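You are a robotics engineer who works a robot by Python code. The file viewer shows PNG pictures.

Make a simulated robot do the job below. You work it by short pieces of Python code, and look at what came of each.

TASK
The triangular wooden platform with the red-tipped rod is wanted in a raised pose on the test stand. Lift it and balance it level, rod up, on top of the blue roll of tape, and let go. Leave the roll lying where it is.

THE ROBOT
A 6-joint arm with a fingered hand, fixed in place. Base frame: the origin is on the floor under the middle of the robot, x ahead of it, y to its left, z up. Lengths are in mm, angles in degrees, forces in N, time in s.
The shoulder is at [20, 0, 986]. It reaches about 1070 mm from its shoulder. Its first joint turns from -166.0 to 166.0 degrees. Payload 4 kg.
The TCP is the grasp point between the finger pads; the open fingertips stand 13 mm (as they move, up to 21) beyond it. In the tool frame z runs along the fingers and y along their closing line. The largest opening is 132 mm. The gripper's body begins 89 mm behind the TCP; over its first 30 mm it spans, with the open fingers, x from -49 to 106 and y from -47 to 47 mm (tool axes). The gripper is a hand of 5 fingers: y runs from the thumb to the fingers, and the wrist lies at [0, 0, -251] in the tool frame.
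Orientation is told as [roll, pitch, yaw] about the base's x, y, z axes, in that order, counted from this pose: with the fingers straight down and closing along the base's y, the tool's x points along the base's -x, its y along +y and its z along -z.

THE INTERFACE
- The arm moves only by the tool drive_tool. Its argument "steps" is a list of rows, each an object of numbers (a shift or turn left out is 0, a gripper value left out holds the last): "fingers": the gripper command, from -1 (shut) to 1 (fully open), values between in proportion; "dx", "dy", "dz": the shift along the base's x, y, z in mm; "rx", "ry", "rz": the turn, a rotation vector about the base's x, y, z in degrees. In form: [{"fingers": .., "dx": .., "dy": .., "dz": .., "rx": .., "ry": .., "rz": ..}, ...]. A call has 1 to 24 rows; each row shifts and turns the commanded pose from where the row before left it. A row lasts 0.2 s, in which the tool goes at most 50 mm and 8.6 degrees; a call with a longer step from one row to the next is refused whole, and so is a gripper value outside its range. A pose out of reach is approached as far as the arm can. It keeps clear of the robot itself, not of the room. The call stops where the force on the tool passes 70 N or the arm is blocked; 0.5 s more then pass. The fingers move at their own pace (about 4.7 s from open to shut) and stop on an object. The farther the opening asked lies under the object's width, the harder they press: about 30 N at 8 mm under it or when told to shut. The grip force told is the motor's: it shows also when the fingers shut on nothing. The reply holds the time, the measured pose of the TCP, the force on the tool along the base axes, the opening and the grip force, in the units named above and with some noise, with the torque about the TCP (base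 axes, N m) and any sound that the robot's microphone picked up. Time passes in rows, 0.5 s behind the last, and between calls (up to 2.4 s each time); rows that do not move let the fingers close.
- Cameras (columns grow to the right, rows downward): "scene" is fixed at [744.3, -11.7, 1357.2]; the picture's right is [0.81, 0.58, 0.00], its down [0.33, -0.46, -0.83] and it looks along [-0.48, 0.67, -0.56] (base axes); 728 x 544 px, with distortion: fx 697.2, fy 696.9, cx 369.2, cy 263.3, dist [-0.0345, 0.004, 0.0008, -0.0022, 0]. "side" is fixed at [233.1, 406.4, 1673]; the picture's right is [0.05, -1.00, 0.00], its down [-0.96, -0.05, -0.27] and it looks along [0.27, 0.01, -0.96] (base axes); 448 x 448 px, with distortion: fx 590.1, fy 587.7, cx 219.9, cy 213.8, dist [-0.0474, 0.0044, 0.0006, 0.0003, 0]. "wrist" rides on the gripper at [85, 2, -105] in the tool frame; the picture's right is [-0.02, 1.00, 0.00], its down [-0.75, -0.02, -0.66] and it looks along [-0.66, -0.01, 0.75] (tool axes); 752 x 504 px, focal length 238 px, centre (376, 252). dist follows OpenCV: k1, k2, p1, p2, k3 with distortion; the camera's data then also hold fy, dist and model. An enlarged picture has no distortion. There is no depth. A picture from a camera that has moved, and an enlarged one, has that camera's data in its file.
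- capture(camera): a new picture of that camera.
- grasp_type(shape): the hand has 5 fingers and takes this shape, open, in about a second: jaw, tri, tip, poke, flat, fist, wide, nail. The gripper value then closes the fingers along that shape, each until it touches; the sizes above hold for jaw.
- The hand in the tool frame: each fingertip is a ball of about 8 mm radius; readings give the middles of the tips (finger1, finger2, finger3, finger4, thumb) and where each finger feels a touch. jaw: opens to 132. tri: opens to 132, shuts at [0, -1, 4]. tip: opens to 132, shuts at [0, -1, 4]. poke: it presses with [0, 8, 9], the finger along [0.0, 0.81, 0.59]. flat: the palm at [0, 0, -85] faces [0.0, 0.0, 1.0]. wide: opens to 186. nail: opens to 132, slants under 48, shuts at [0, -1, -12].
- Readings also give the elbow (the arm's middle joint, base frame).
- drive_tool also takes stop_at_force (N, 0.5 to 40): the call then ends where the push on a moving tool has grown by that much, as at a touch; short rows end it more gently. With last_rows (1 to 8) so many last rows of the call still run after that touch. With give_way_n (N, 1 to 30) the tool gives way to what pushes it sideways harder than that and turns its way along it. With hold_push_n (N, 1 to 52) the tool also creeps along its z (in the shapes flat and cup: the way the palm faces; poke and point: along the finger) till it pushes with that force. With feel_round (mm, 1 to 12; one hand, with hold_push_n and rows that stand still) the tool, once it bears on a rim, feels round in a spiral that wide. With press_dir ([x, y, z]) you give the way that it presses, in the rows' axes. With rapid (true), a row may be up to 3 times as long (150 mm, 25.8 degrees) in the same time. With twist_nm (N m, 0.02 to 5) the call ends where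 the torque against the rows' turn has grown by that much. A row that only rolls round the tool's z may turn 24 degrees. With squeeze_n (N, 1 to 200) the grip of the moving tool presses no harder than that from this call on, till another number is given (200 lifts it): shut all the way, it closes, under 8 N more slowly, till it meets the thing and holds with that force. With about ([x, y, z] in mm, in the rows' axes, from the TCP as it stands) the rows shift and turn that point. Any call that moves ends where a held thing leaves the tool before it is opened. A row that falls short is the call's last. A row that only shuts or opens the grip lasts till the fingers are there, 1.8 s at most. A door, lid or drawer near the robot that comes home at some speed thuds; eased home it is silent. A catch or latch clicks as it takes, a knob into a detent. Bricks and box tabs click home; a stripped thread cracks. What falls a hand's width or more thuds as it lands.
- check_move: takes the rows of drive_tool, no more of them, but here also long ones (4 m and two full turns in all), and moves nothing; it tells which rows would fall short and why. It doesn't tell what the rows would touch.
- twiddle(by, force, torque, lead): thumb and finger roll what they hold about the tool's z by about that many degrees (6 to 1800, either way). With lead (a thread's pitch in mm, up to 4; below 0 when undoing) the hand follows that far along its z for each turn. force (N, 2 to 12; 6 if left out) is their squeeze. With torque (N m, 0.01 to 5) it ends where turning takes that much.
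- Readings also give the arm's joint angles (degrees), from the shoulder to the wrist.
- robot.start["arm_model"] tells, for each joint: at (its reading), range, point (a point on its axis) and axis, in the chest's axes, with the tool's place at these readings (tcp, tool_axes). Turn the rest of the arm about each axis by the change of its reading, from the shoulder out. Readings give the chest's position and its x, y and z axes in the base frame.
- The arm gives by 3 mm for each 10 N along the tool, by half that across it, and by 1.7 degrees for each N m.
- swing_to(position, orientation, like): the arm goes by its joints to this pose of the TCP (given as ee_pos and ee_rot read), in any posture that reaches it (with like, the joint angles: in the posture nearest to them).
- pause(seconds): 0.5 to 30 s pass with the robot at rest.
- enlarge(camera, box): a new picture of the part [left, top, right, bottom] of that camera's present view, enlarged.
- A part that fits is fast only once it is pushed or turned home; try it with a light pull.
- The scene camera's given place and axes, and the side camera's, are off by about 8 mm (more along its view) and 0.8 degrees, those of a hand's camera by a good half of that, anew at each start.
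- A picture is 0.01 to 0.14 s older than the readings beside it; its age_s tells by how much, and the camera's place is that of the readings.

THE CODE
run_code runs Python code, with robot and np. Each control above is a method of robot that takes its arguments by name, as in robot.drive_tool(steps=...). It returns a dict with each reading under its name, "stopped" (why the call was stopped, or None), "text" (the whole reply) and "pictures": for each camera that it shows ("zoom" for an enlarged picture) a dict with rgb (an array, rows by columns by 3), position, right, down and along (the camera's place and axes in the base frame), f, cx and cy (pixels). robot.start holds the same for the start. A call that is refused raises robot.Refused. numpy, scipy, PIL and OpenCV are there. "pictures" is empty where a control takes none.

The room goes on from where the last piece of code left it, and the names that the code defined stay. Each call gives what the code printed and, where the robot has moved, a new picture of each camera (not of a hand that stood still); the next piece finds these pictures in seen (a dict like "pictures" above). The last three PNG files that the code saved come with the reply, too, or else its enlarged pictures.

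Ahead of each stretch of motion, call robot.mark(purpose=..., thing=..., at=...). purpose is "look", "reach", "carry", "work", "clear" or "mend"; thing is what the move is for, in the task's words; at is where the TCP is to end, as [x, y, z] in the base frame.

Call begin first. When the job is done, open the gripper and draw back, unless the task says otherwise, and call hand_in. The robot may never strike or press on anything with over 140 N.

Request:
begin()

```text
The code runs in /workdir/runs/start0.
t: 0.0
ee_pos: [120.2, 416.8, 1008.9]
ee_rot: [0.0, 0.0, 0.0]
force: [0.4, -0.2, -0.4]
wrist_torque: [-0.02, -0.02, 0.02]
gripper_width: 131.9
grip_force: 0.1
shape: jaw
fingertips: [[34.7, 74.1, 4.9], [11.4, 74.2, 5.0], [-12.2, 73.3, 4.0], [-35.0, 73.8, 5.6], [-0.3, -75.9, 2.4]]
joint angles: [-76.5, 9.0, 0.0, 115.3, 0.0, 55.7, -13.4]
elbow: [45.3, 110.0, 1425.3]
chest position: [-0.7, 0.3, 986.3]
chest axes: [[1.0, 0.0, 0.0], [0.0, 1.0, 0.0], [0.0, 0.0, 1.0]]
at 0 s; pictures: scene, wrist, side
```

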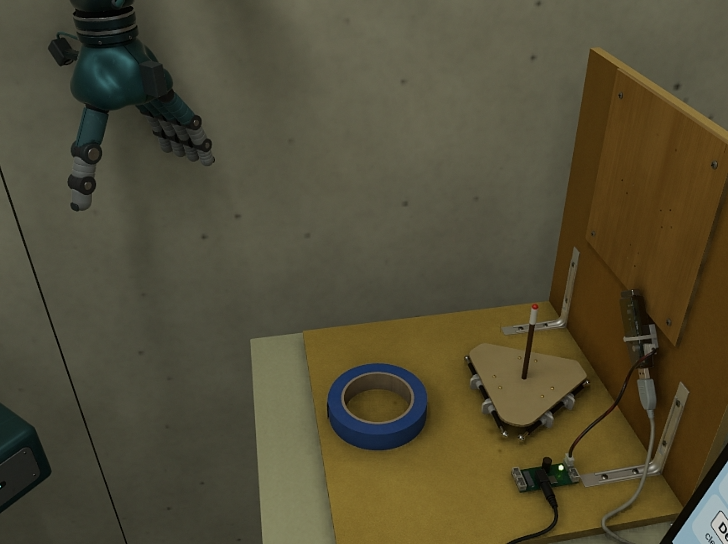

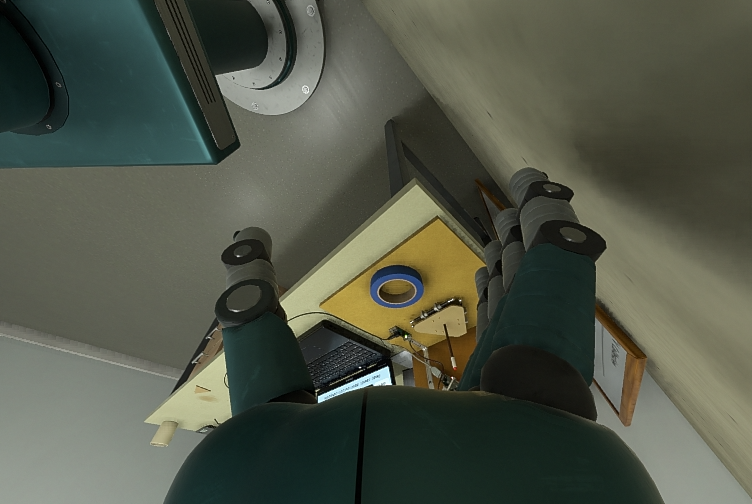

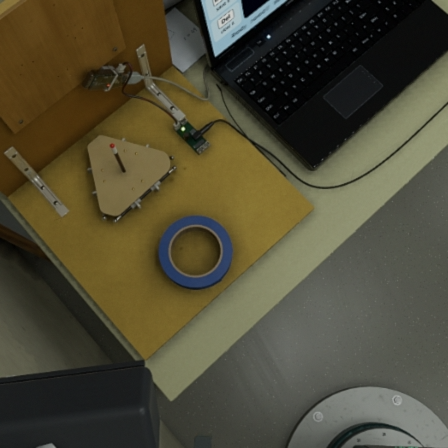

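```python
import numpy as np, cv2
from PIL import Image
print(robot.start.keys())
print(robot.start['arm_model'])
for k,p in robot.start['pictures'].items():
    print(k,{a:b for a,b in p.items() if a!='rgb'})
z1=robot.enlarge(camera='scene',box=[450,290,610,450])['pictures']['zoom']
z2=robot.enlarge(camera='side',box=[75,120,185,230])['pictures']['zoom']
z3=robot.enlarge(camera='wrist',box=[360,255,490,385])['pictures']['zoom']
for z in (z1,z2,z3): print({a:b for a,b in z.items() if a!='rgb'}, z['rgb'].shape)
```

```text
dict_keys(['stopped', 'text', 't', 'ee_pos', 'ee_rot', 'force', 'wrist_torque', 'gripper_width', 'grip_force', 'shape', 'fingertips', 'joint angles', 'elbow', 'chest position', 'chest axes', 'pictures', 'arm_model'])
{'at': [-76.5, 8.96, 0.0, 115.26, -0.05, 55.74, -13.44], 'range': [[-164.0, 164.0], [-84.0, 118.0], [0.0, 0.0], [2.0, 147.0], [-84.0, 84.0], [-115.0, 115.0], [-172.0, 172.0]], 'point': [[20.0, 0.0, -176.1], [20.0, 0.0, 0.0], [25.0, 20.7, 134.8], [45.8, 107.6, 442.9], [103.9, 349.3, 322.6], [120.1, 417.0, 275.3], [120.0, 417.0, 205.3]], 'axis': [[0.0, 0.0, -1.0], [-0.9724, 0.2335, 0.0], [0.0, 0.0, 0.0], [-0.9724, 0.2335, 0.0], [-0.1313, -0.5469, -0.8269], [-0.9725, 0.2329, 0.0004], [-0.0003, 0.0008, -1.0]], 'slides': [False, False, False, False, False, False, False], 'tcp': [120.0, 417.1, 24.0], 'tool_axes': [[-1.0, 0.0004, 0.0003], [0.0004, 1.0, 0.0008], [-0.0003, 0.0008, -1.0]]}
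scene {'position': array([ 744.3,  -11.7, 1357.2]), 'right': array([0.813 , 0.5822, 0.    ]), 'down': array([ 0.3279, -0.4579, -0.8263]), 'along': array([-0.4811,  0.6718, -0.5632]), 'f': 697.2, 'cx': 369.2, 'cy': 263.3, 'fy': 696.9, 'dist': array([-0.0345,  0.004 ,  0.0008, -0.0022,  0.    ]), 'model': 'radial', 'age_s': 0.112}
wrist {'position': array([  34.6,  420.1, 1114.8]), 'right': array([ 2.030e-02,  9.998e-01, -3.000e-04]), 'down': array([ 0.7532, -0.015 ,  0.6575]), 'along': array([ 0.6574, -0.0137, -0.7534]), 'f': 237.5, 'cx': 376.0, 'cy': 252.0, 'age_s': 0.103}
side {'position': array([ 233.1,  406.4, 1673. ]), 'right': array([ 0.0529, -0.9986,  0.    ]), 'down': array([-0.9619, -0.051 , -0.2685]), 'along': array([ 0.2681,  0.0142, -0.9633]), 'f': 590.1, 'cx': 219.9, 'cy': 213.8, 'fy': 587.7, 'dist': array([-0.0474,  0.0044,  0.0006,  0.0003,  0.    ]), 'model': 'radial', 'age_s': 0.118}
{'position': array([ 744.3,  -11.7, 1357.2]), 'right': array([0.813 , 0.5822, 0.    ]), 'down': array([ 0.3279, -0.4579, -0.8263]), 'along': array([-0.4811,  0.6718, -0.5632]), 'f': 2344.6, 'cx': -180.7, 'cy': -90.0, 'age_s': 0.112} (543, 728, 3)
{'position': array([ 233.1,  406.4, 1673. ]), 'right': array([ 0.0529, -0.9986,  0.    ]), 'down': array([-0.9619, -0.051 , -0.2685]), 'along': array([ 0.2681,  0.0142, -0.9633]), 'f': 2381.7, 'cx': 588.0, 'cy': 382.0, 'age_s': 0.118} (448, 448, 3)
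{'position': array([  34.6,  420.1, 1114.8]), 'right': array([ 2.030e-02,  9.998e-01, -3.000e-04]), 'down': array([ 0.7532, -0.015 ,  0.6575]), 'along': array([ 0.6574, -0.0137, -0.7534]), 'f': 920.9, 'cx': 186.0, 'cy': -11.6, 'age_s': 0.103} (504, 752, 3)
at 0 s; pictures: 002_zoom.png, 003_zoom.png, 004_zoom.png
```

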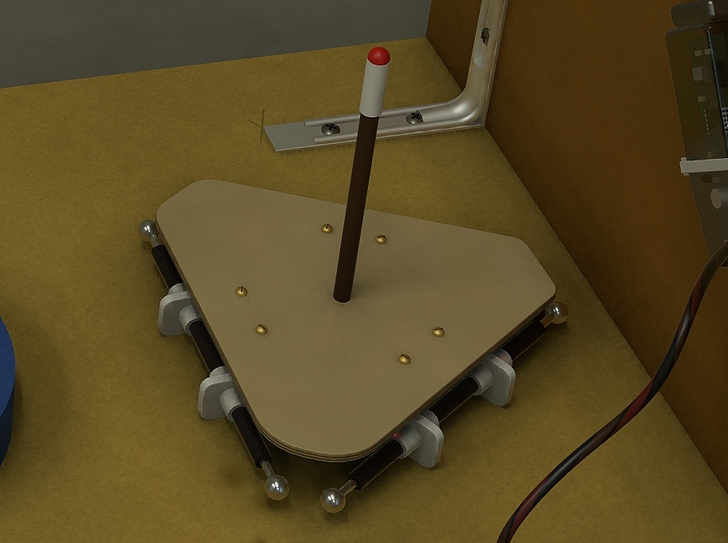

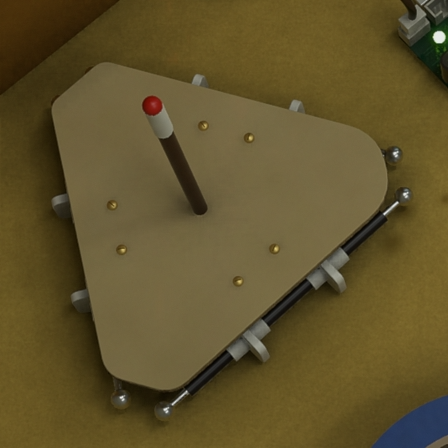

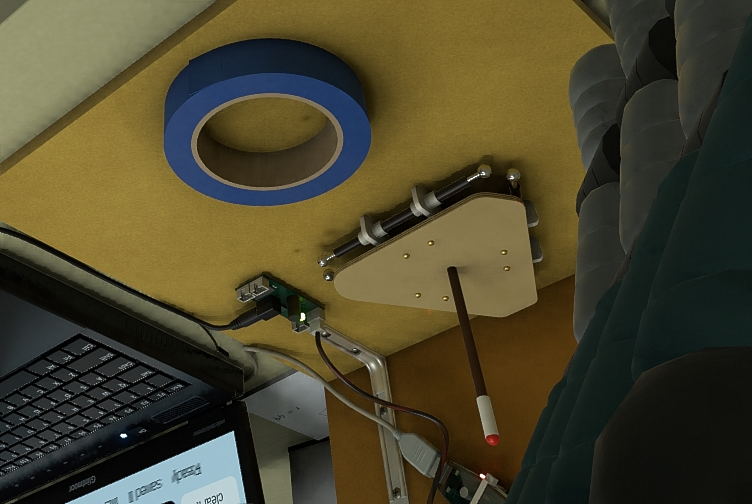

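```python
def ray(p,u,v):
    if 'dist' in p:
        K=np.array([[p['f'],0,p['cx']],[0,p['fy'],p['cy']],[0,0,1]])
        x,y=cv2.undistortPoints(np.array([[[u,v]]],float),K,np.array(p['dist']))[0,0]
    else:
        x,y=(u-p['cx'])/p['f'],(v-p['cy'])/p['f']
    d=np.array(p['right'])*x+np.array(p['down'])*y+np.array(p['along'])
    return np.array(p['position'],float),d/np.linalg.norm(d)
def tri(*obs):
    A=np.zeros((3,3));b=np.zeros(3);rs=[ray(*o) for o in obs]
    for o,d in rs:
        M=np.eye(3)-np.outer(d,d);A+=M;b+=M@o
    X=np.linalg.solve(A,b)
    return X,[round(float(np.linalg.norm(np.cross(X-o,d))),1) for o,d in rs]
def onz(p,u,v,z):
    o,d=ray(p,u,v);return o+d*(z-o[2])/d[2]
def proj(p,X):
    X=np.asarray(X,float)-np.array(p['position'])
    x=X@p['right']/(X@p['along']);y=X@p['down']/(X@p['along'])
    if 'dist' in p:
        k1,k2,p1,p2,k3=p['dist'];r2=x*x+y*y;s=1+k1*r2+k2*r2*r2
        x,y=x*s+2*p1*x*y+p2*(r2+2*x*x),y*s+p1*(r2+2*y*y)+2*p2*x*y
    return np.stack([x*p['f']+p['cx'],y*p.get('fy',p['f'])+p['cy']],-1)
np.set_printoptions(precision=1,suppress=True)
pts={'tip':((378,56),(152,105),(492,439)),
'base':((342,297),(201,209),(452,269)),
's1':((327,229),(122,250),(504,253)),
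's2':((381,239),(112,205),(507,268)),
's3':((438,332),(203,126),(445,298)),
's4':((404,359),(249,138),(418,295)),
's5':((261,329),(275,249),(406,256)),
's6':((241,291),(238,282),(431,243)),
'b1':((148,230),(164,411),(485,172)),
'b2':((277,488),(404,195),(323,262)),
'b3':((333,500),(394,155),(329,277)),
}
for k,(a,b,c) in pts.items():
    print(k,*tri((z1,*a),(z2,*b),(z3,*c)),*tri((z1,*a),(z2,*b)))
z4=robot.enlarge(camera='scene',box=[315,355,440,455])['pictures']['zoom']
z5=robot.enlarge(camera='side',box=[150,205,240,295])['pictures']['zoom']
z6=robot.enlarge(camera='wrist',box=[400,288,480,342])['pictures']['zoom']
```

```text
tip [543.3 573.9 899.2] [2.3, 2.8, 2.7] [543.  576.3 894.5] [0.7, 0.7]
base [543.9 574.2 795.1] [3.0, 4.2, 3.6] [543.4 576.5 788.6] [2.0, 2.0]
s1 [525.1 602.5 796.1] [3.1, 4.2, 3.7] [524.4 605.4 788.9] [1.6, 1.6]
s2 [543.1 608.4 795.8] [2.7, 3.8, 3.2] [542.5 611.2 789.5] [1.5, 1.5]
s3 [578.  576.2 795.7] [2.6, 3.9, 2.9] [577.8 578.8 789.7] [1.8, 1.8]
s4 [573.9 557.8 795.7] [2.6, 3.9, 3.0] [573.6 560.1 789.8] [1.9, 1.9]
s5 [528.7 543.6 795.5] [2.8, 4.0, 3.4] [528.  545.8 789.1] [1.8, 1.8]
s6 [514.6 556.6 795.5] [3.0, 4.1, 3.6] [513.8 559.  788.7] [1.7, 1.7]
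b1 [465.8 582.9 779.8] [3.7, 4.4, 4.4] [464.4 585.7 771.6] [1.2, 1.2]
b2 [559.6 497.  779.5] [2.8, 4.2, 3.4] [559.1 498.8 773. ] [2.0, 2.0]
b3 [576.4 502.3 780. ] [2.9, 4.5, 3.5] [576.  504.2 773.4] [2.2, 2.2]
at 0 s; pictures: 005_zoom.png, 006_zoom.png, 007_zoom.png
```

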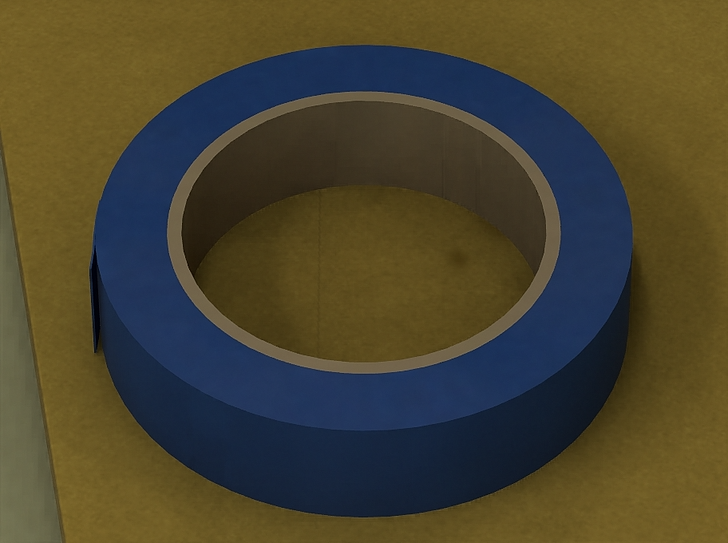

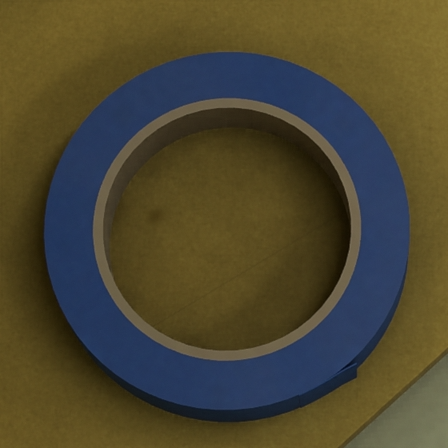

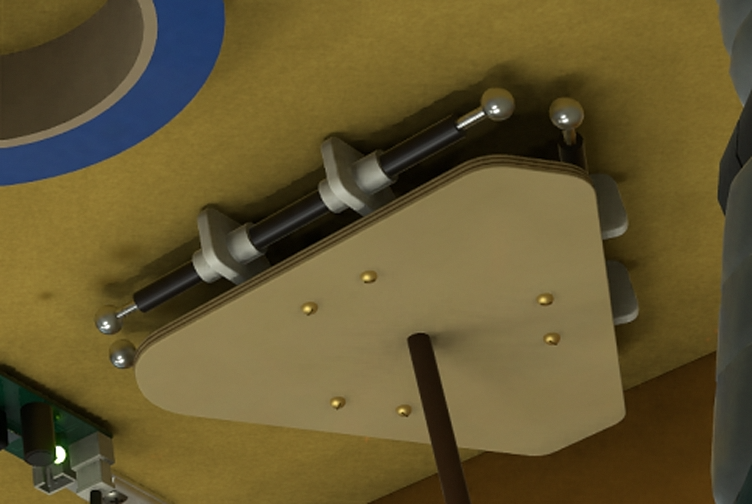

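```python
from scipy.optimize import least_squares
from scipy.spatial.transform import Rotation as Rot
z7=robot.enlarge(camera='wrist',box=[358,260,436,312])['pictures']['zoom']
def core_edge(z):
    im=z['rgb'].astype(float)
    m=((im[...,2]-im[...,0])>8).astype(np.uint8)
    m=cv2.morphologyEx(m,cv2.MORPH_OPEN,np.ones((3,3)))
    cs,h=cv2.findContours(m,cv2.RETR_CCOMP,cv2.CHAIN_APPROX_NONE)
    inner=max([c for c,hh in zip(cs,h[0]) if hh[3]>=0],key=cv2.contourArea)[:,0]
    outer=max([c for c,hh in zip(cs,h[0]) if hh[3]<0],key=cv2.contourArea)[:,0]
    return inner,outer
def circ(P):
    A=np.c_[2*P[:,:2],np.ones(len(P))];s=np.linalg.lstsq(A,(P[:,:2]**2).sum(1),rcond=None)[0]
    r=np.sqrt(s[2]+s[0]**2+s[1]**2);return s[:2],r,np.std(np.linalg.norm(P[:,:2]-s[:2],axis=1))
E={}
for n,z in (('scene',z4),('side',z5),('wrist',z7)):
    i,o=core_edge(z);E[n]=(z,i,o)
    for zz in (785,790,795,800,805):
        print(n,zz,*circ(np.array([onz(z,u,v,zz) for u,v in i[::5]])))
z8=robot.enlarge(camera='scene',box=[40,90,230,230])['pictures']['zoom']
z9=robot.enlarge(camera='scene',box=[460,355,595,450])['pictures']['zoom']
print(tri((z4,458,257),(z5,155,215)))
```

```text
scene 785 [420.4 457. ] 41.397579247601456 0.18746039152222144
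scene 790 [423.2 452.9] 41.035838778819 0.1858223244868972
scene 795 [426.1 448.8] 40.67409831003616 0.18418425745157707
scene 800 [428.9 444.7] 40.31235784125003 0.18254619041625386
scene 805 [431.7 440.6] 39.950617372465985 0.18090812338093443
side 785 [419.3 453.8] 41.71335614854622 0.08793532201610164
side 790 [418.2 453.5] 41.47848364770655 0.08744019069844779
side 795 [417.2 453.3] 41.243611146875224 0.08694505938078731
side 800 [416.1 453. ] 41.00873864603749 0.08644992806313036
side 805 [415.1 452.7] 40.77386614519575 0.08595479674546651
wrist 785 [438.6 456.8] 42.32473625074899 0.10835869454495091
wrist 790 [432.5 456.2] 41.683063475569014 0.10671590051000511
wrist 795 [426.3 455.7] 41.04139070038932 0.10507310647506109
wrist 800 [420.2 455.1] 40.39971792521461 0.10343031244011457
wrist 805 [414.1 454.6] 39.75804515003744 0.10178751840516809
(array([428.2, 479.2, 761.4]), [1.6, 1.6])
at 0 s; pictures: 008_zoom.png, 009_zoom.png, 010_zoom.png
```

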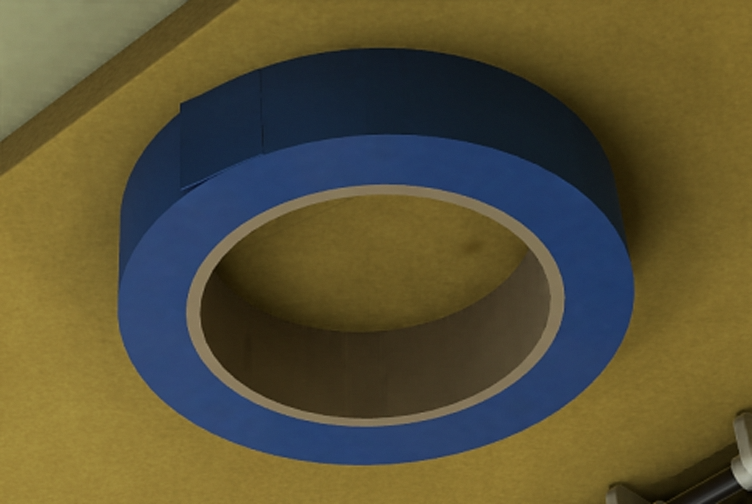

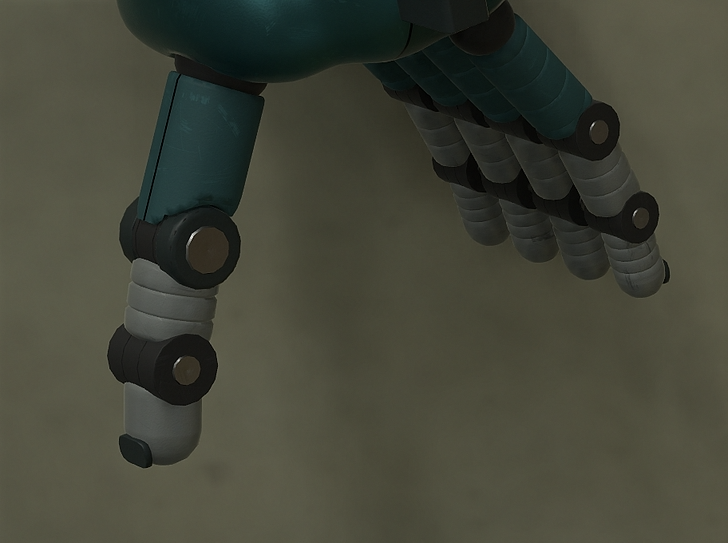

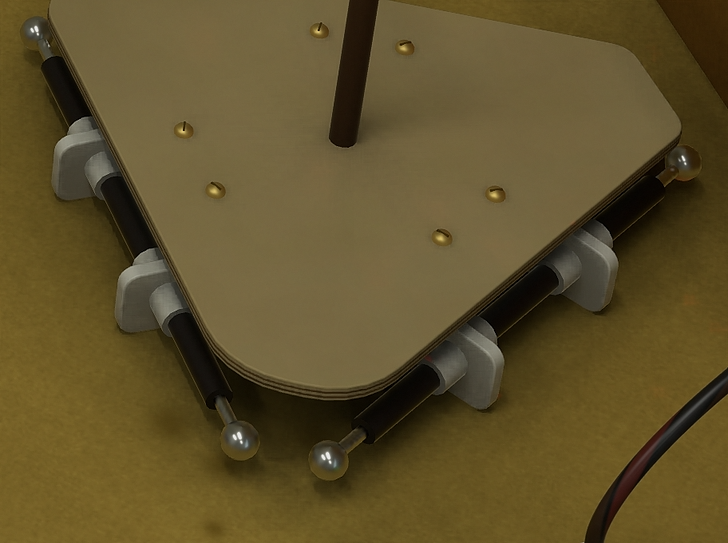

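```python
def zoom(cam,u,v,h=20):
    return robot.enlarge(camera=cam,box=[u-h,v-h,u+h,v+h])['pictures']['zoom']
Z={}
spec={'bc':{'scene':(303,331),'side':(146,358),'wrist':(438,216)},
'tc':{'scene':(251,339),'side':(171,399),'wrist':(415,179)},
'led':{'scene':(561,467),'side':(183,129),'wrist':(406,337)},
'bc2':{'side':(313,207),'wrist':(320,304)}}
sheet=np.zeros((4*300,3*300,3),np.uint8)
for i,(k,d) in enumerate(spec.items()):
    for j,c in enumerate(('scene','side','wrist')):
        if c in d:
            z=zoom(c,*d[c],h=30);H,W=z['rgb'].shape[:2]
            y0,x0=H//2-150,W//2-150
            sheet[i*300:i*300+300,j*300:j*300+300]=z['rgb'][y0:y0+300,x0:x0+300]
            z=dict(z);z['cx']+=j*300-x0;z['cy']+=i*300-y0;Z[k,c]=z
Image.fromarray(sheet).save('sheet.png')
S=robot.start
R0=np.diag([-1,1,-1.])
tips=np.array(S['ee_pos'])+np.array(S['fingertips'])@R0.T
print(proj(z8,tips)); print(proj(S['pictures']['wrist'],tips))
```

```text
[[503.5 188.4]
 [553.1 206.2]
 [601.9 222.5]
 [654.8 244.9]
 [169.9 391.8]]
[[523.2 179.1]
 [506.9 219.3]
 [493.  252.6]
 [482.8 276.1]
 [243.9 242.9]]
at 0 s; pictures: sheet.png
```

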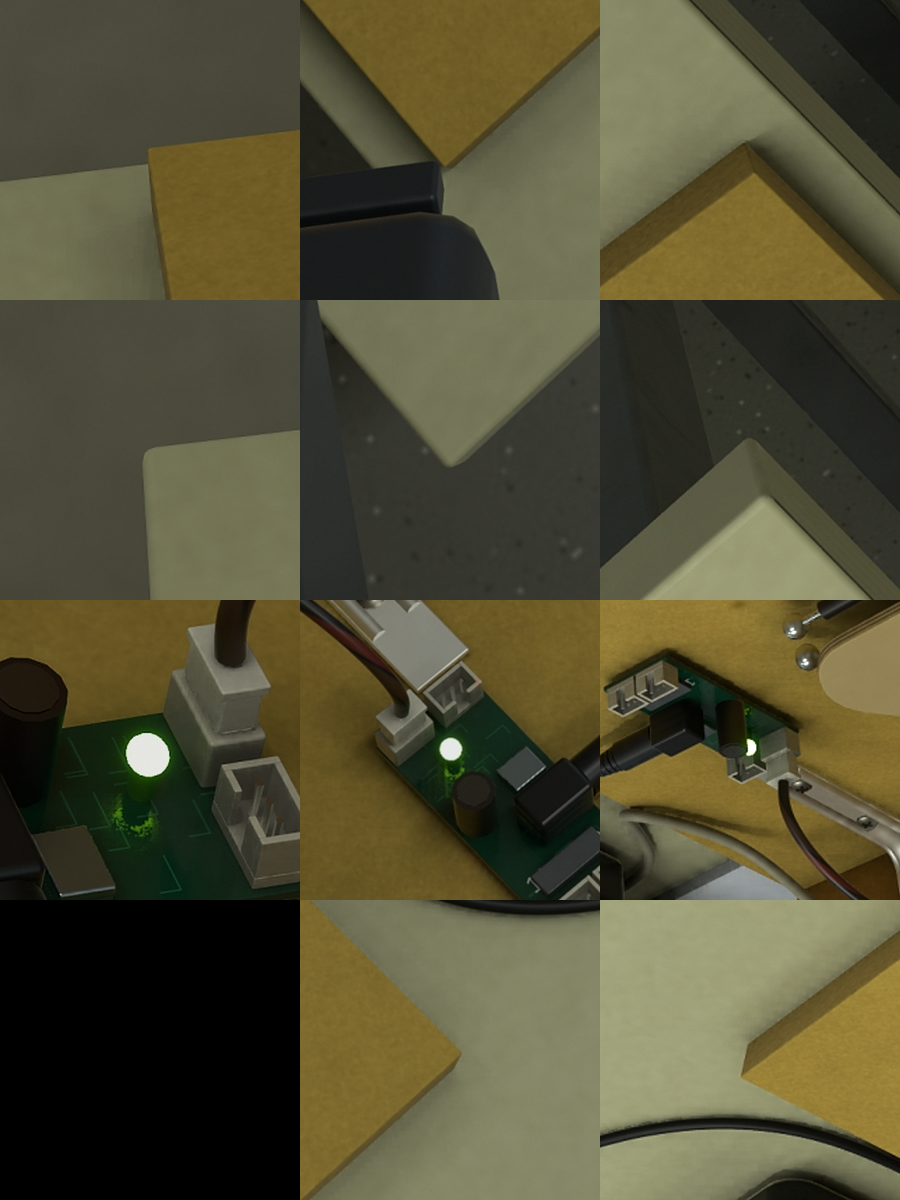

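```python
obs=[] # (name, cam, pic, u, v, sigma px)
for k,(a,b,c) in pts.items():
    obs+=[(k,'scene',z1,*a,1.5),(k,'side',z2,*b,1.5),(k,'wrist',z3,*c,1.0)]
obs+=[('bc','scene',Z['bc','scene'],149,149,4),('bc','side',Z['bc','side'],445,163,3),('bc','wrist',Z['bc','wrist'],752,170,3),
('tc','scene',Z['tc','scene'],145,449,6),('tc','side',Z['tc','side'],447,464,5),('tc','wrist',Z['tc','wrist'],764,493,4),
('led','scene',Z['led','scene'],148,754,3),('led','side',Z['led','side'],451,748,2),('led','wrist',Z['led','wrist'],749,747,2),
('bc2','side',Z['bc2','side'],461,1054,3),('bc2','wrist',Z['bc2','wrist'],741,1076,3),
('spot','scene',z4,458,257,3),('spot','side',z5,155,215,2),('spot','wrist',z7,473,247,3)]
fixed=[('scene',z8,tips[0],487,222,5),('scene',z8,tips[1],535,240,5),('scene',z8,tips[2],587,256,5),('scene',z8,tips[3],640,273,5),('scene',z8,tips[4],163,428,8)]
circs=[(n,E[n][0],E[n][1][::25].astype(float)) for n in E]
def corr(p,c):
    B=np.array([p['right'],p['down'],p['along']]).T
    B2=B@Rot.from_rotvec(np.radians(c[3:6])).as_matrix()
    q=dict(p);q['position']=np.array(p['position'])+B@c[:3];q['right'],q['down'],q['along']=B2.T
    return q
cams=['scene','side','wrist']
def BA():
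    names=sorted({o[0] for o in obs})
    X0=[tri(*[(o[2],o[3],o[4]) for o in obs if o[0]==n])[0] for n in names]
    x0=np.r_[np.zeros(18),[422,454,795,41],np.ravel(X0)]
    def un(x): return {c:x[6*i:6*i+6] for i,c in enumerate(cams)},x[18:22],{n:x[22+3*i:25+3*i] for i,n in enumerate(names)}
    def res(x):
        C,ro,P=un(x);r=[]
        for c in cams:
            s=0.55 if c=='wrist' else 1
            r+=list(C[c]/(s*np.array([4,4,7,.46,.46,.46])))
        for n,c,p,u,v,s in obs: r+=list((proj(corr(p,C[c]),P[n])-[u,v])/s)
        for c,p,X,u,v,s in fixed: r+=list((proj(corr(p,C[c]),X)-[u,v])/s)
        for c,p,uv in circs:
            q=corr(p,C[c]);r+=[(np.linalg.norm(onz(q,u,v,ro[2])[:2]-ro[:2])-ro[3])/1.0 for u,v in uv]
        zs=np.array([P['s%d'%i][2] for i in range(1,7)]);r+=list((zs-zs.mean())/.2)
        zs=np.array([P[k][2] for k in('bc','bc2','spot')]);r+=list((zs-zs.mean())/.3)
        zs=np.array([P[k][2] for k in('b1','b2','b3')]);r+=list((zs-zs.mean())/.3)
        return np.array(r)
    s=least_squares(res,x0);print('cost',s.cost,len(s.fun))
    sd=np.sqrt(np.diag(np.linalg.inv(s.jac.T@s.jac)))
    return un(s.x),un(sd)
(C,roll,P),(Cs,rs,Ps)=BA()
np.set_printoptions(precision=2,suppress=True)
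print(C);print('roll',roll,rs)
for k in P: print(k,P[k],Ps[k])
```

```text
cost 9.226762770876828 240
{'scene': array([ 0.27,  0.24, -0.17,  0.51,  0.21,  0.77]), 'side': array([ 1.32, -1.21,  1.95,  0.33, -0.16,  0.21]), 'wrist': array([-1.02, -0.78, -2.82, -0.09, -0.02, -0.23])}
roll [423.21 454.79 797.95  41.02] [2.07 1.91 2.26 0.27]
b1 [467.77 584.11 783.23] [2.31 2.45 2.56]
b2 [560.98 497.71 783.21] [2.67 2.33 2.57]
b3 [577.92 503.02 783.3 ] [2.75 2.38 2.58]
base [546.06 575.21 798.13] [2.63 2.53 2.57]
bc [258.62 520.54 772.7 ] [1.86 1.95 2.43]
bc2 [508.08 271.62 772.75] [2.6  2.22 2.46]
led [629.19 488.53 783.88] [2.99 2.46 2.68]
s1 [527.41 603.78 798.74] [2.56 2.6  2.52]
s2 [545.34 609.55 798.7 ] [2.65 2.66 2.53]
s3 [580.12 577.06 798.69] [2.79 2.6  2.53]
s4 [575.9  558.72 798.71] [2.76 2.52 2.53]
s5 [530.57 544.64 798.72] [2.53 2.38 2.52]
s6 [516.58 557.71 798.72] [2.48 2.4  2.52]
spot [431.23 479.11 772.84] [2.17 2.06 2.45]
tc [201.35 479.84 759.91] [1.93 1.84 2.61]
tip [546.01 575.1  901.88] [2.54 2.39 2.04]
at 0 s; pictures: none, as the robot has not moved
```

```python
c1,c2,c3=corr(z1,C['scene']),corr(z2,C['side']),corr(z3,C['wrist'])
c9=corr(z9,C['scene']);c6=corr(z6,C['wrist']);c5=corr(z5,C['side']);c4=corr(z4,C['scene'])
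B=P['base']
def pol(X): d=X[:2]-B[:2];return np.round([np.hypot(*d),np.degrees(np.arctan2(d[1],d[0]))],1)
print('feet low outer corners')
for uv in [(58,200),(122,332),(487,409),(603,312)]:
    X=onz(c9,*uv,773);print(X,pol(X))
for uv in [(208,206),(332,137)]:
    X=onz(c6,*uv,773);print(X,pol(X))
print('side tips')
for uv in [(200,76),(298,101),(342,289),(265,359),(72,302),(53,205)]:
    X=onz(c2,*uv,785);print(X,pol(X))
print('plate')
for uv in [(103,62),(52,105),(108,373),(172,390),(386,195),(385,160),(358,128)]:
    X=onz(c2,*uv,798);print(X,pol(X))
for k in ('b1','b2','b3','s1','s2','s3','s4','s5','s6'):print(k,pol(P[k]))
print('roll outer',[np.linalg.norm(onz(c5,*uv,798)[:2]-roll[:2]) for uv in[(44,230),(410,230),(228,51)]],'inner',[np.linalg.norm(onz(c5,*uv,798)[:2]-roll[:2]) for uv in[(103,230),(351,230)]])
zr=robot.enlarge(camera='scene',box=[490,295,570,385])['pictures']['zoom']
print(zr['f'],np.linalg.norm(P['tip']-zr['position']),(P['tip']-zr['position'])@zr['along'],(B-zr['position'])@zr['along'])
sc=corr(S['pictures']['scene'],C['scene']);sd=corr(S['pictures']['side'],C['side'])
print('wall foot',onz(sc,548,302,773),onz(sc,683,508,773),onz(sd,8,196,773),onz(sd,172,66,773))
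a=onz(sc,548,302,773)
for h in range(1000,1200,20):print(h,proj(sc,[a[0],a[1],h]))
zw=robot.enlarge(camera='scene',box=[540,270,728,480])['pictures']['zoom']
zw2=robot.enlarge(camera='side',box=[0,0,220,220])['pictures']['zoom']
```

```text
feet low outer corners
[493.48 547.84 773.  ] [  59.3 -152.5]
[523.57 520.19 773.  ] [  59.4 -112.2]
[596.11 543.63 773.  ] [ 59.2 -32.3]
[605.63 583.64 773.  ] [60.2  8. ]
[522.79 521.77 773.  ] [  58.3 -113.5]
[493.66 549.84 773.  ] [  58.2 -154.2]
side tips
[606.92 583.21 785.  ] [61.4  7.5]
[598.06 542.94 785.  ] [ 61.2 -31.8]
[519.94 519.11 785.  ] [  61.9 -115. ]
[489.98 546.74 785.  ] [  62.9 -153.1]
[509.44 624.19 785.  ] [ 61.2 126.8]
[549.19 636.12 785.  ] [61.  87.1]
plate
[605.57 619.64 798.  ] [74.3 36.7]
[586.31 637.82 798.  ] [74.4 57.3]
[477.73 604.12 798.  ] [ 74.2 157.1]
[472.21 579.02 798.  ] [ 74.  177.1]
[555.06 503.32 798.  ] [ 72.5 -82.9]
[569.59 504.78 798.  ] [ 74.3 -71.5]
[582.49 516.38 798.  ] [ 69.2 -58.2]
b1 [ 78.8 173.5]
b2 [ 78.9 -79.1]
b3 [ 78.9 -66.2]
s1 [ 34.1 123.2]
s2 [34.3 91.2]
s3 [34.1  3.1]
s4 [ 34.1 -28.9]
s5 [  34.3 -116.9]
s6 [  34.3 -149.3]
roll outer [np.float64(55.71525376689815), np.float64(56.04987086828239), np.float64(55.86152801986922)] inner [np.float64(37.697538281346375), np.float64(38.045987495261926)]
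4181.9 768.7418105502854 746.0416984508142 804.5286140475254
wall foot [500.52 761.33 773.  ] [747.44 518.47 773.  ] [503.46 763.42 773.  ] [750.21 516.46 773.  ]
1000 [572.67 152.06]
1020 [575.16 136.72]
1040 [577.7  120.98]
1060 [580.29 104.83]
1080 [582.95  88.25]
1100 [585.67  71.22]
1120 [588.46  53.74]
1140 [591.31  35.78]
1160 [594.22  17.33]
1180 [597.21  -1.63]
at 0 s; pictures: 022_zoom.png, 023_zoom.png, 024_zoom.png
```

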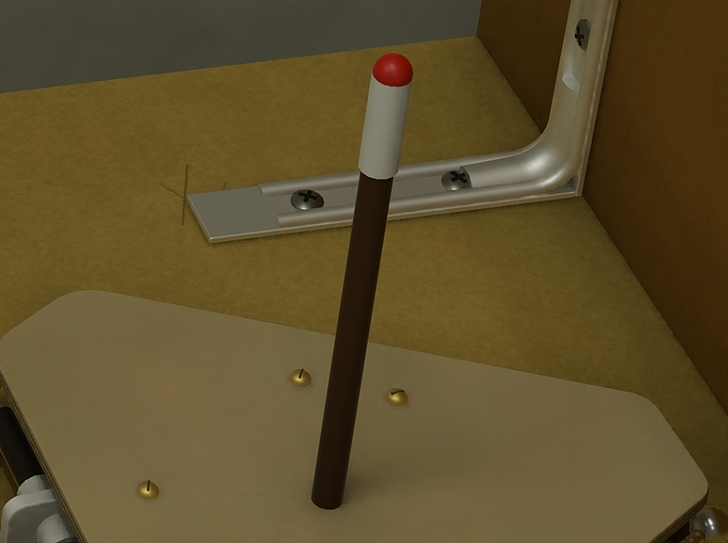

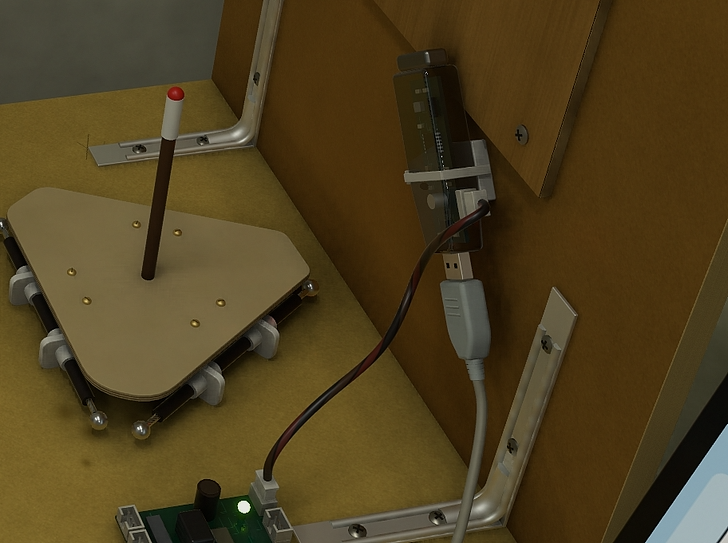

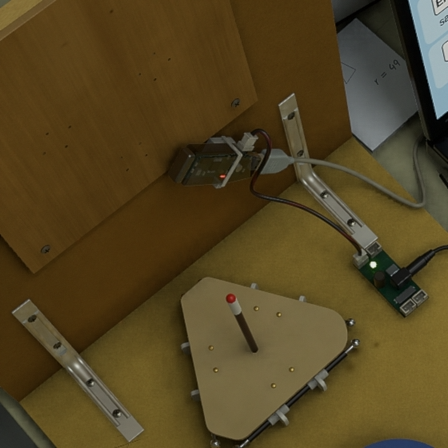

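```python
AM=S['arm_model'];chest=np.array([0,0,986.])
def FK(q,links=False):
    p=np.array(AM['tcp'],float);R=np.array(AM['tool_axes']).T
    L=[np.array(x,float) for x in AM['point']]
    for i in range(6,-1,-1):
        a=np.array(AM['axis'][i]);
        if not a.any():continue
        Ri=Rot.from_rotvec(a/np.linalg.norm(a)*np.radians(q[i]-AM['at'][i])).as_matrix();o=np.array(AM['point'][i])
        p=o+Ri@(p-o);R=Ri@R
        for j in range(i+1,7):L[j]=o+Ri@(L[j]-o)
    return (p+chest,R,np.array(L)+chest) if links else (p+chest,R)
def IK(p,R,q0):
    def r(q):
        a,b=FK(q);return np.r_[a-p,300*Rot.from_matrix(b@R.T).as_rotvec(),q[2]]
    return least_squares(r,q0).x
def toolR(az,p):
    a,p=np.radians([az,p]);r=np.array([np.cos(a),np.sin(a),0]);up=np.array([0,0,1.])
    z=np.cos(p)*r-np.sin(p)*up;x=np.sin(p)*r+np.cos(p)*up
    return np.c_[x,np.cross(z,x),z]
def Rof(r): return Rot.from_euler('xyz',r['ee_rot'],degrees=True).as_matrix()@R0
Rg=toolR(47.8,16)
G=np.array([546,575.2,857])+3*Rg[:,2]
pre=G-60*Rg[:,2]
q0=np.array(AM['at'])
qp=IK(pre,Rg,[-48,50,0,115,0,-55,90]);print(pre,qp)
print(IK(G,Rg,qp));T=G+np.r_[roll[:2]-B[:2],25];print(T,IK(T,Rg,qp))
corn=np.array([[x,y,z] for x in(-51,51) for y in (-86,82) for z in (-138,13)])
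N=20
s=np.linspace(0,1,N+1);v=np.minimum(1,np.minimum((s[:-1]+.5/N)/.15,(1-s[:-1]-.5/N)/.25));s=np.r_[0,np.cumsum(v)]/v.sum()
for t in s:
    p,R,L=FK(q0+(qp-q0)*t,True);print(round(t,2),p,'low',(p+corn@R.T)[:,2].min().round(),'wrist',L[5])
robot.enlarge(camera='scene',box=[20,0,240,170]);
```

```text
[509.2  534.61 872.71] [-47.21  45.35   0.   119.68  -1.1  -59.02  88.91]
[-47.33  50.35   0.   108.79  -0.76 -53.14  89.27]
[425.08 456.91 881.17] [-52.15  40.6    0.   139.14  14.6  -73.18 105.21]
0.0 [ 120.   417.1 1010. ] low 997.0 wrist [ 120.1  417.  1261.3]
0.01 [ 123.38  421.48 1006.93] low 993.0 wrist [ 122.7   418.09 1258.2 ]
0.04 [133.77 434.34 997.92] low 980.0 wrist [ 130.56  421.14 1248.85]
0.09 [151.88 454.77 983.62] low 960.0 wrist [ 143.81  425.46 1233.07]
0.16 [174.81 477.52 967.66] low 937.0 wrist [ 159.88  429.39 1213.86]
0.22 [198.9  498.16 953.03] low 914.0 wrist [ 176.04  431.93 1194.36]
0.28 [223.96 516.53 939.73] low 893.0 wrist [ 192.19  433.09 1174.63]
0.34 [249.79 532.48 927.75] low 873.0 wrist [ 208.23  432.87 1154.69]
0.41 [276.17 545.87 917.07] low 856.0 wrist [ 224.07  431.3  1134.58]
0.47 [302.88 556.6  907.68] low 840.0 wrist [ 239.6   428.39 1114.34]
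0.53 [329.69 564.59 899.54] low 827.0 wrist [ 254.74  424.17 1094.01]
0.59 [356.37 569.76 892.61] low 817.0 wrist [ 269.39  418.68 1073.62]
0.66 [382.65 572.09 886.83] low 810.0 wrist [ 283.47  411.97 1053.2 ]
0.72 [408.3  571.54 882.15] low 805.0 wrist [ 296.88  404.08 1032.8 ]
0.78 [433.06 568.15 878.5 ] low 804.0 wrist [ 309.55  395.07 1012.44]
0.84 [456.68 561.95 875.8 ] low 805.0 wrist [321.41 384.99 992.17]
0.9 [476.77 554.01 874.13] low 809.0 wrist [331.33 375.07 974.03]
0.94 [491.51 546.33 873.28] low 813.0 wrist [338.51 366.83 960.01]
0.98 [501.52 540.07 872.89] low 817.0 wrist [343.35 360.68 950.04]
0.99 [507.31 536.01 872.75] low 819.0 wrist [346.13 356.89 944.08]
1.0 [509.2  534.61 872.71] low 820.0 wrist [347.04 355.61 942.1 ]
at 0 s; pictures: 025_zoom.png
```

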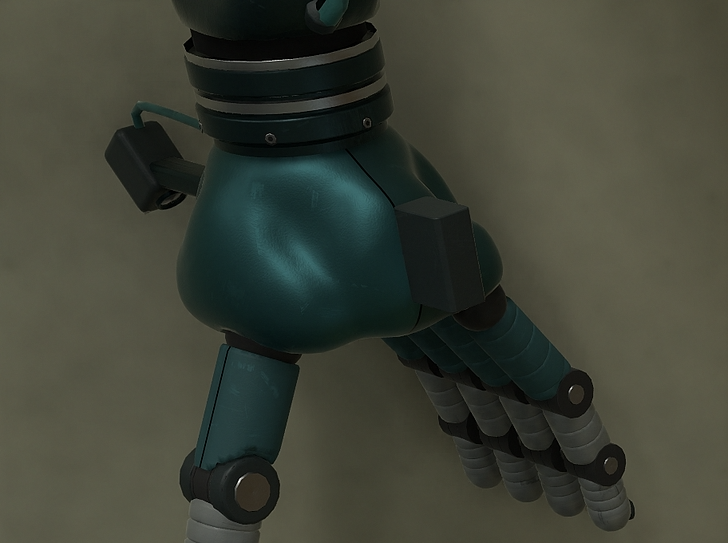

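```python
w=corr(S['pictures']['wrist'],C['wrist'])
print('room wall foot',onz(w,366,5,0),onz(w,470,160,0))
Rg=toolR(47.55,16)
G=np.array([546,575.2,857])+3*Rg[:,2]
pre=G-55*Rg[:,2]
p0=np.array(S['ee_pos']);Rs=Rof(S)
def prof(N,a=.2,b=.3):
    m=(np.arange(N)+.5)/N;v=np.minimum(1,np.minimum(m/a,(1-m)/b));return np.r_[0,np.cumsum(v)]/v.sum()
def bez(Pc,s):
    t=np.linspace(0,1,400)[:,None];Q=[np.array(p,float) for p in Pc]
    while len(Q)>1:Q=[(1-t)*a+t*b for a,b in zip(Q,Q[1:])]
    Q=Q[0];l=np.r_[0,np.cumsum(np.linalg.norm(np.diff(Q,axis=0),axis=1))];l/=l[-1]
    return np.array([np.interp(s,l,Q[:,i]) for i in range(3)]).T
def rows(ps,Rr=None,f=None):
    out=[]
    for i in range(1,len(ps)):
        d=ps[i]-ps[i-1];r=dict(dx=float(d[0]),dy=float(d[1]),dz=float(d[2]))
        if Rr is not None:
            v=Rot.from_matrix(Rr[i]@Rr[i-1].T).as_rotvec(degrees=True);r.update(rx=float(v[0]),ry=float(v[1]),rz=float(v[2]))
        if f is not None:r['fingers']=float(f if np.isscalar(f) else f[i])
        out.append(r)
    return out
rv=Rot.from_matrix(Rg@Rs.T).as_rotvec();print(np.degrees(np.linalg.norm(rv)))
s=prof(24,.15,.25)
ps=bez([p0,p0+[150,10,-30],pre-110*Rg[:,2],pre],s)
Rr=[Rot.from_rotvec(rv*t).as_matrix()@Rs for t in s]
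q=q0
for p,R in zip(ps,Rr):
    q=IK(p,R,q);print(p.round(),'low',(p+corn@R.T)[:,2].min().round(),q.round(),FK(q,True)[2][5].round())
fo=lambda w:2*w/132-1
rw=rows(ps,Rr,1+(fo(48)-1)*s)
print(robot.check_move(steps=rw)['text'])
```

```text
room wall foot [-64.6  384.35   0.  ] [446.08 846.24   0.  ]
142.43618690722676
[ 120.  417. 1009.] low 996.0 [-76.   9.   0. 115.  -0.  56. -14.] [ 120.  417. 1260.]
[ 123.  417. 1008.] low 994.0 [-76.   9.   0. 116.  -1.  55. -13.] [ 124.  414. 1260.]
[ 133.  418. 1006.] low 989.0 [-73.   9.  -0. 116.  -3.  53. -11.] [ 137.  407. 1257.]
[ 148.  419. 1003.] low 980.0 [-70.   8.   0. 118.  -6.  49.  -9.] [ 157.  395. 1253.]
[170. 421. 998.] low 967.0 [-65.   8.   0. 119. -10.  44.  -5.] [ 183.  378. 1245.]
[192. 423. 992.] low 953.0 [-60.   8.  -0. 121. -14.  39.  -2.] [ 208.  360. 1234.]
[214. 426. 985.] low 940.0 [-55.   9.  -0. 123. -17.  33.   1.] [ 231.  343. 1222.]
[235. 429. 979.] low 926.0 [-51.  10.  -0. 124. -20.  27.   3.] [ 251.  327. 1208.]
[257. 433. 972.] low 913.0 [-47.  12.  -0. 126. -23.  21.   5.] [ 269.  312. 1192.]
[278. 437. 965.] low 901.0 [-43.  13.   0. 127. -25.  15.   8.] [ 285.  299. 1175.]
[300. 441. 957.] low 889.0 [-40.  16.   0. 128. -28.   8.  10.] [ 298.  288. 1156.]
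[321. 446. 950.] low 878.0 [-38.  18.   0. 129. -30.   2.  13.] [ 310.  278. 1137.]
[342. 451. 942.] low 867.0 [-36.  21.   0. 130. -32.  -5.  15.] [ 319.  272. 1117.]
[362. 457. 934.] low 858.0 [-35.  24.   0. 131. -33. -12.  18.] [ 327.  268. 1096.]
[383. 463. 926.] low 849.0 [-34.  27.   0. 131. -35. -19.  21.] [ 333.  267. 1075.]
[403. 471. 918.] low 841.0 [-33.  30.   0. 130. -36. -26.  25.] [ 338.  269. 1053.]
[423. 479. 909.] low 835.0 [-34.  33.  -0. 130. -36. -33.  29.] [ 342.  275. 1032.]
[442. 488. 901.] low 829.0 [-35.  36.  -0. 129. -35. -39.  35.] [ 345.  284. 1012.]
[461. 498. 893.] low 825.0 [-36.  39.  -0. 127. -33. -46.  43.] [347. 297. 992.]
[478. 509. 886.] low 822.0 [-39.  41.   0. 125. -27. -51.  52.] [349. 312. 975.]
[491. 518. 880.] low 820.0 [-41.  43.   0. 123. -20. -55.  63.] [349. 327. 962.]
[501. 527. 876.] low 819.0 [-44.  44.   0. 121. -13. -57.  74.] [349. 341. 952.]
[507. 533. 873.] low 819.0 [-46.  45.   0. 120.  -6. -58.  83.] [349. 351. 946.]
[511. 537. 872.] low 819.0 [-47.  46.   0. 119.  -1. -58.  88.] [349. 358. 942.]
[512. 538. 871.] low 819.0 [-48.  46.   0. 119.   0. -59.  90.] [349. 360. 941.]
every row is in reach
fingertips at the last pose, as now bent (base frame): [[576.0, 499.0, 904.0], [572.0, 495.0, 882.0], [567.0, 490.0, 859.0], [563.0, 485.0, 837.0], [458.0, 592.0, 871.0]]
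at 0 s; pictures: scene, wrist, side
```

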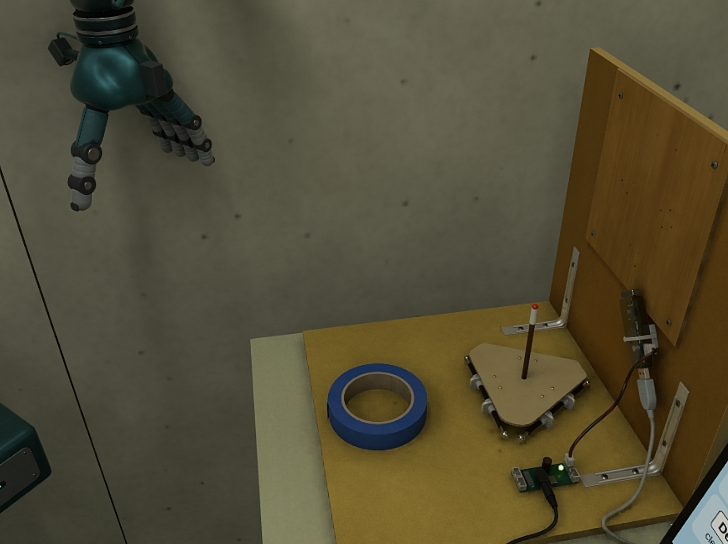

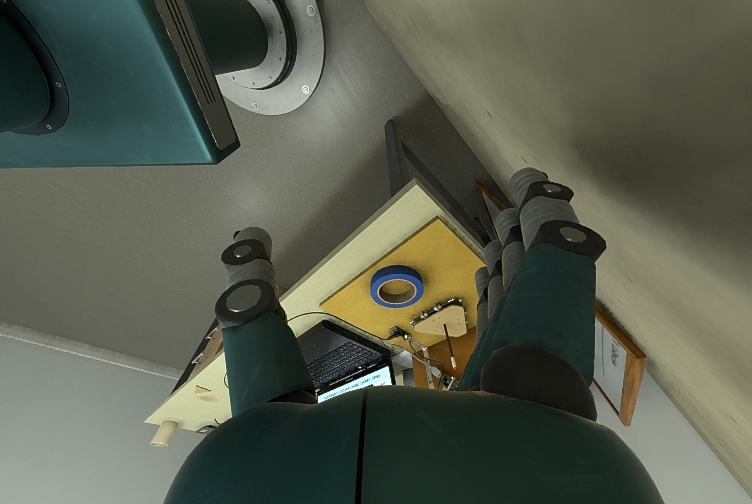

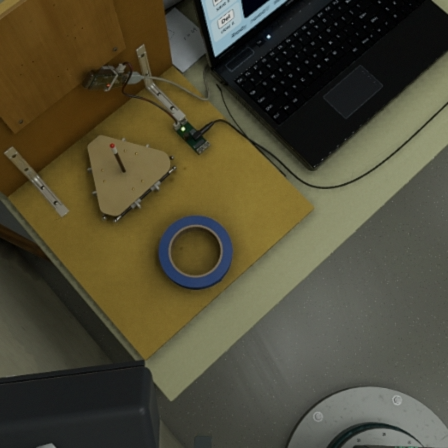

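```python
qp=IK(pre,Rg,qp)
Rr=[FK(q0+(qp-q0)*t)[1] for t in s];Rr[0]=Rs;Rr[-1]=Rg
q=q0;Q=[]
for p,R in zip(ps,Rr):
    q=IK(p,R,q);Q.append(q)
Q=np.array(Q);print(Q[::3].round())
low=min((p+corn@R.T)[:,2].min() for p,R in zip(ps,Rr))
rw=rows(ps,Rr,1+(fo(48)-1)*s)
mx=max(np.linalg.norm([r['rx'],r['ry'],r['rz']]) for r in rw)
ck=robot.check_move(steps=rw)['text'];print(low,mx,ck)
assert low>815 and mx<8.6 and 'every row is in reach' in ck and Q[:,3].max()<144
robot.mark(purpose='reach',thing='red-tipped rod of the triangular wooden platform',at=[float(v) for v in G])
r=robot.drive_tool(steps=rw);print(r['text'])
```

```text
[[-76.   9.   0. 115.  -0.  56. -14.]
 [-73.   8.   0. 118.  -0.  49.  -8.]
 [-64.   8.   0. 123.  -2.  33.   5.]
 [-57.  10.   0. 128.  -4.  14.  18.]
 [-50.  16.   0. 130.  -7.  -5.  33.]
 [-46.  25.   0. 130.  -9. -25.  47.]
 [-45.  35.  -0. 127.  -9. -44.  65.]
 [-46.  43.  -0. 121.  -4. -55.  82.]
 [-48.  46.   0. 119.   0. -59.  90.]]
818.2594296686975 7.87496813822307 every row is in reach
fingertips at the last pose, as now bent (base frame): [[576.0, 499.0, 904.0], [572.0, 495.0, 882.0], [567.0, 490.0, 859.0], [563.0, 485.0, 837.0], [458.0, 592.0, 871.0]]
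t: 5.2
ee_pos: [510.6, 538.3, 871.5]
ee_rot: [0.5, 74.2, -132.1]
force: [-0.2, 0.7, 0.4]
wrist_torque: [0.0, 0.03, -0.03]
gripper_width: 48.5
grip_force: 0.1
shape: jaw
fingertips: [[34.8, 32.1, 5.9], [11.6, 32.3, 5.3], [-11.9, 31.9, 5.0], [-35.3, 31.7, 4.6], [0.2, -33.7, 3.1]]
joint angles: [-47.9, 45.6, 0.0, 119.1, 1.1, -58.9, 91.0]
elbow: [256.5, 262.3, 1276.0]
joints allow a turn about the tool's z of: [80.0, -260.0]
chest position: [-0.7, 0.3, 986.3]
chest axes: [[1.0, 0.0, 0.0], [0.0, 1.0, 0.0], [0.0, 0.0, 1.0]]
at 5 s; pictures: scene, wrist, side
```

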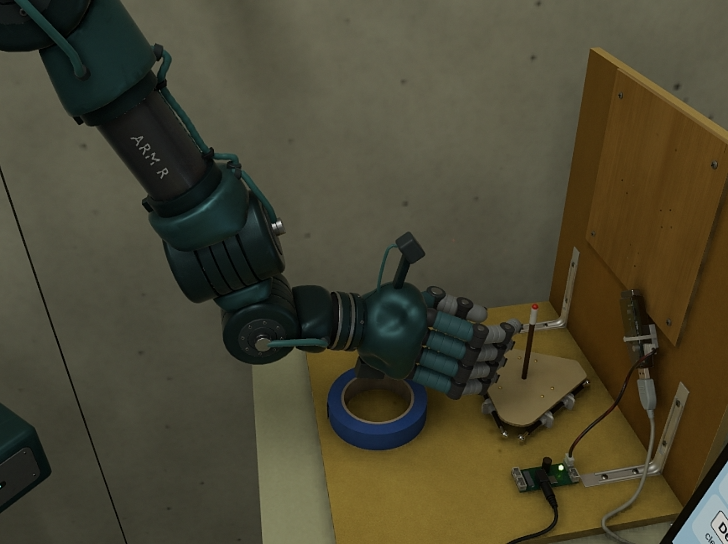

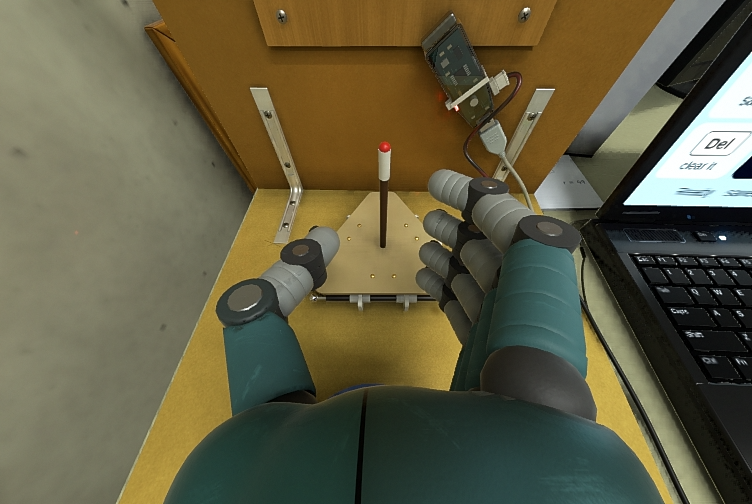

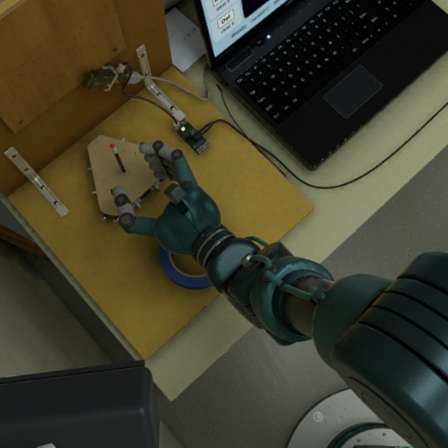

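```python
r1=r
y1=robot.enlarge(camera='wrist',box=[255,130,525,315])['pictures']['zoom']
y2=robot.enlarge(camera='scene',box=[340,270,570,440])['pictures']['zoom']
y3=robot.enlarge(camera='side',box=[80,125,200,245])['pictures']['zoom']
tips1=np.array(r1['ee_pos'])+np.array(r1['fingertips'])@Rof(r1).T
for y,c in((y1,'wrist'),(y2,'scene'),(y3,'side')):
    q=corr(y,C[c]);print(c,proj(q,tips1).round().tolist())
q=corr(y1,C['wrist'])
for k in P:print(k,proj(q,P[k]))
```

```text
wrist [[513.0, 150.0], [496.0, 256.0], [480.0, 341.0], [468.0, 411.0], [186.0, 309.0]]
scene [[551.0, 185.0], [524.0, 241.0], [499.0, 294.0], [474.0, 347.0], [438.0, 148.0]]
side [[245.0, 86.0], [265.0, 119.0], [282.0, 152.0], [299.0, 183.0], [151.0, 251.0]]
b1 [156.14 456.18]
b2 [539.17 454.9 ]
b3 [557.57 412.37]
base [345.85 314.04]
bc [-557.66 1412.43]
bc2 [1387.58 1578.66]
led [677.65 350.34]
s1 [253.39 294.65]
s2 [281.4  258.86]
s3 [409.5  258.28]
s4 [438.45 293.61]
s5 [375.44 396.96]
s6 [316.22 397.03]
spot [276.17 840.07]
tc [-895.93 2136.94]
tip [343.89  43.59]
at 5 s; pictures: 031_zoom.png, 032_zoom.png, 033_zoom.png
```

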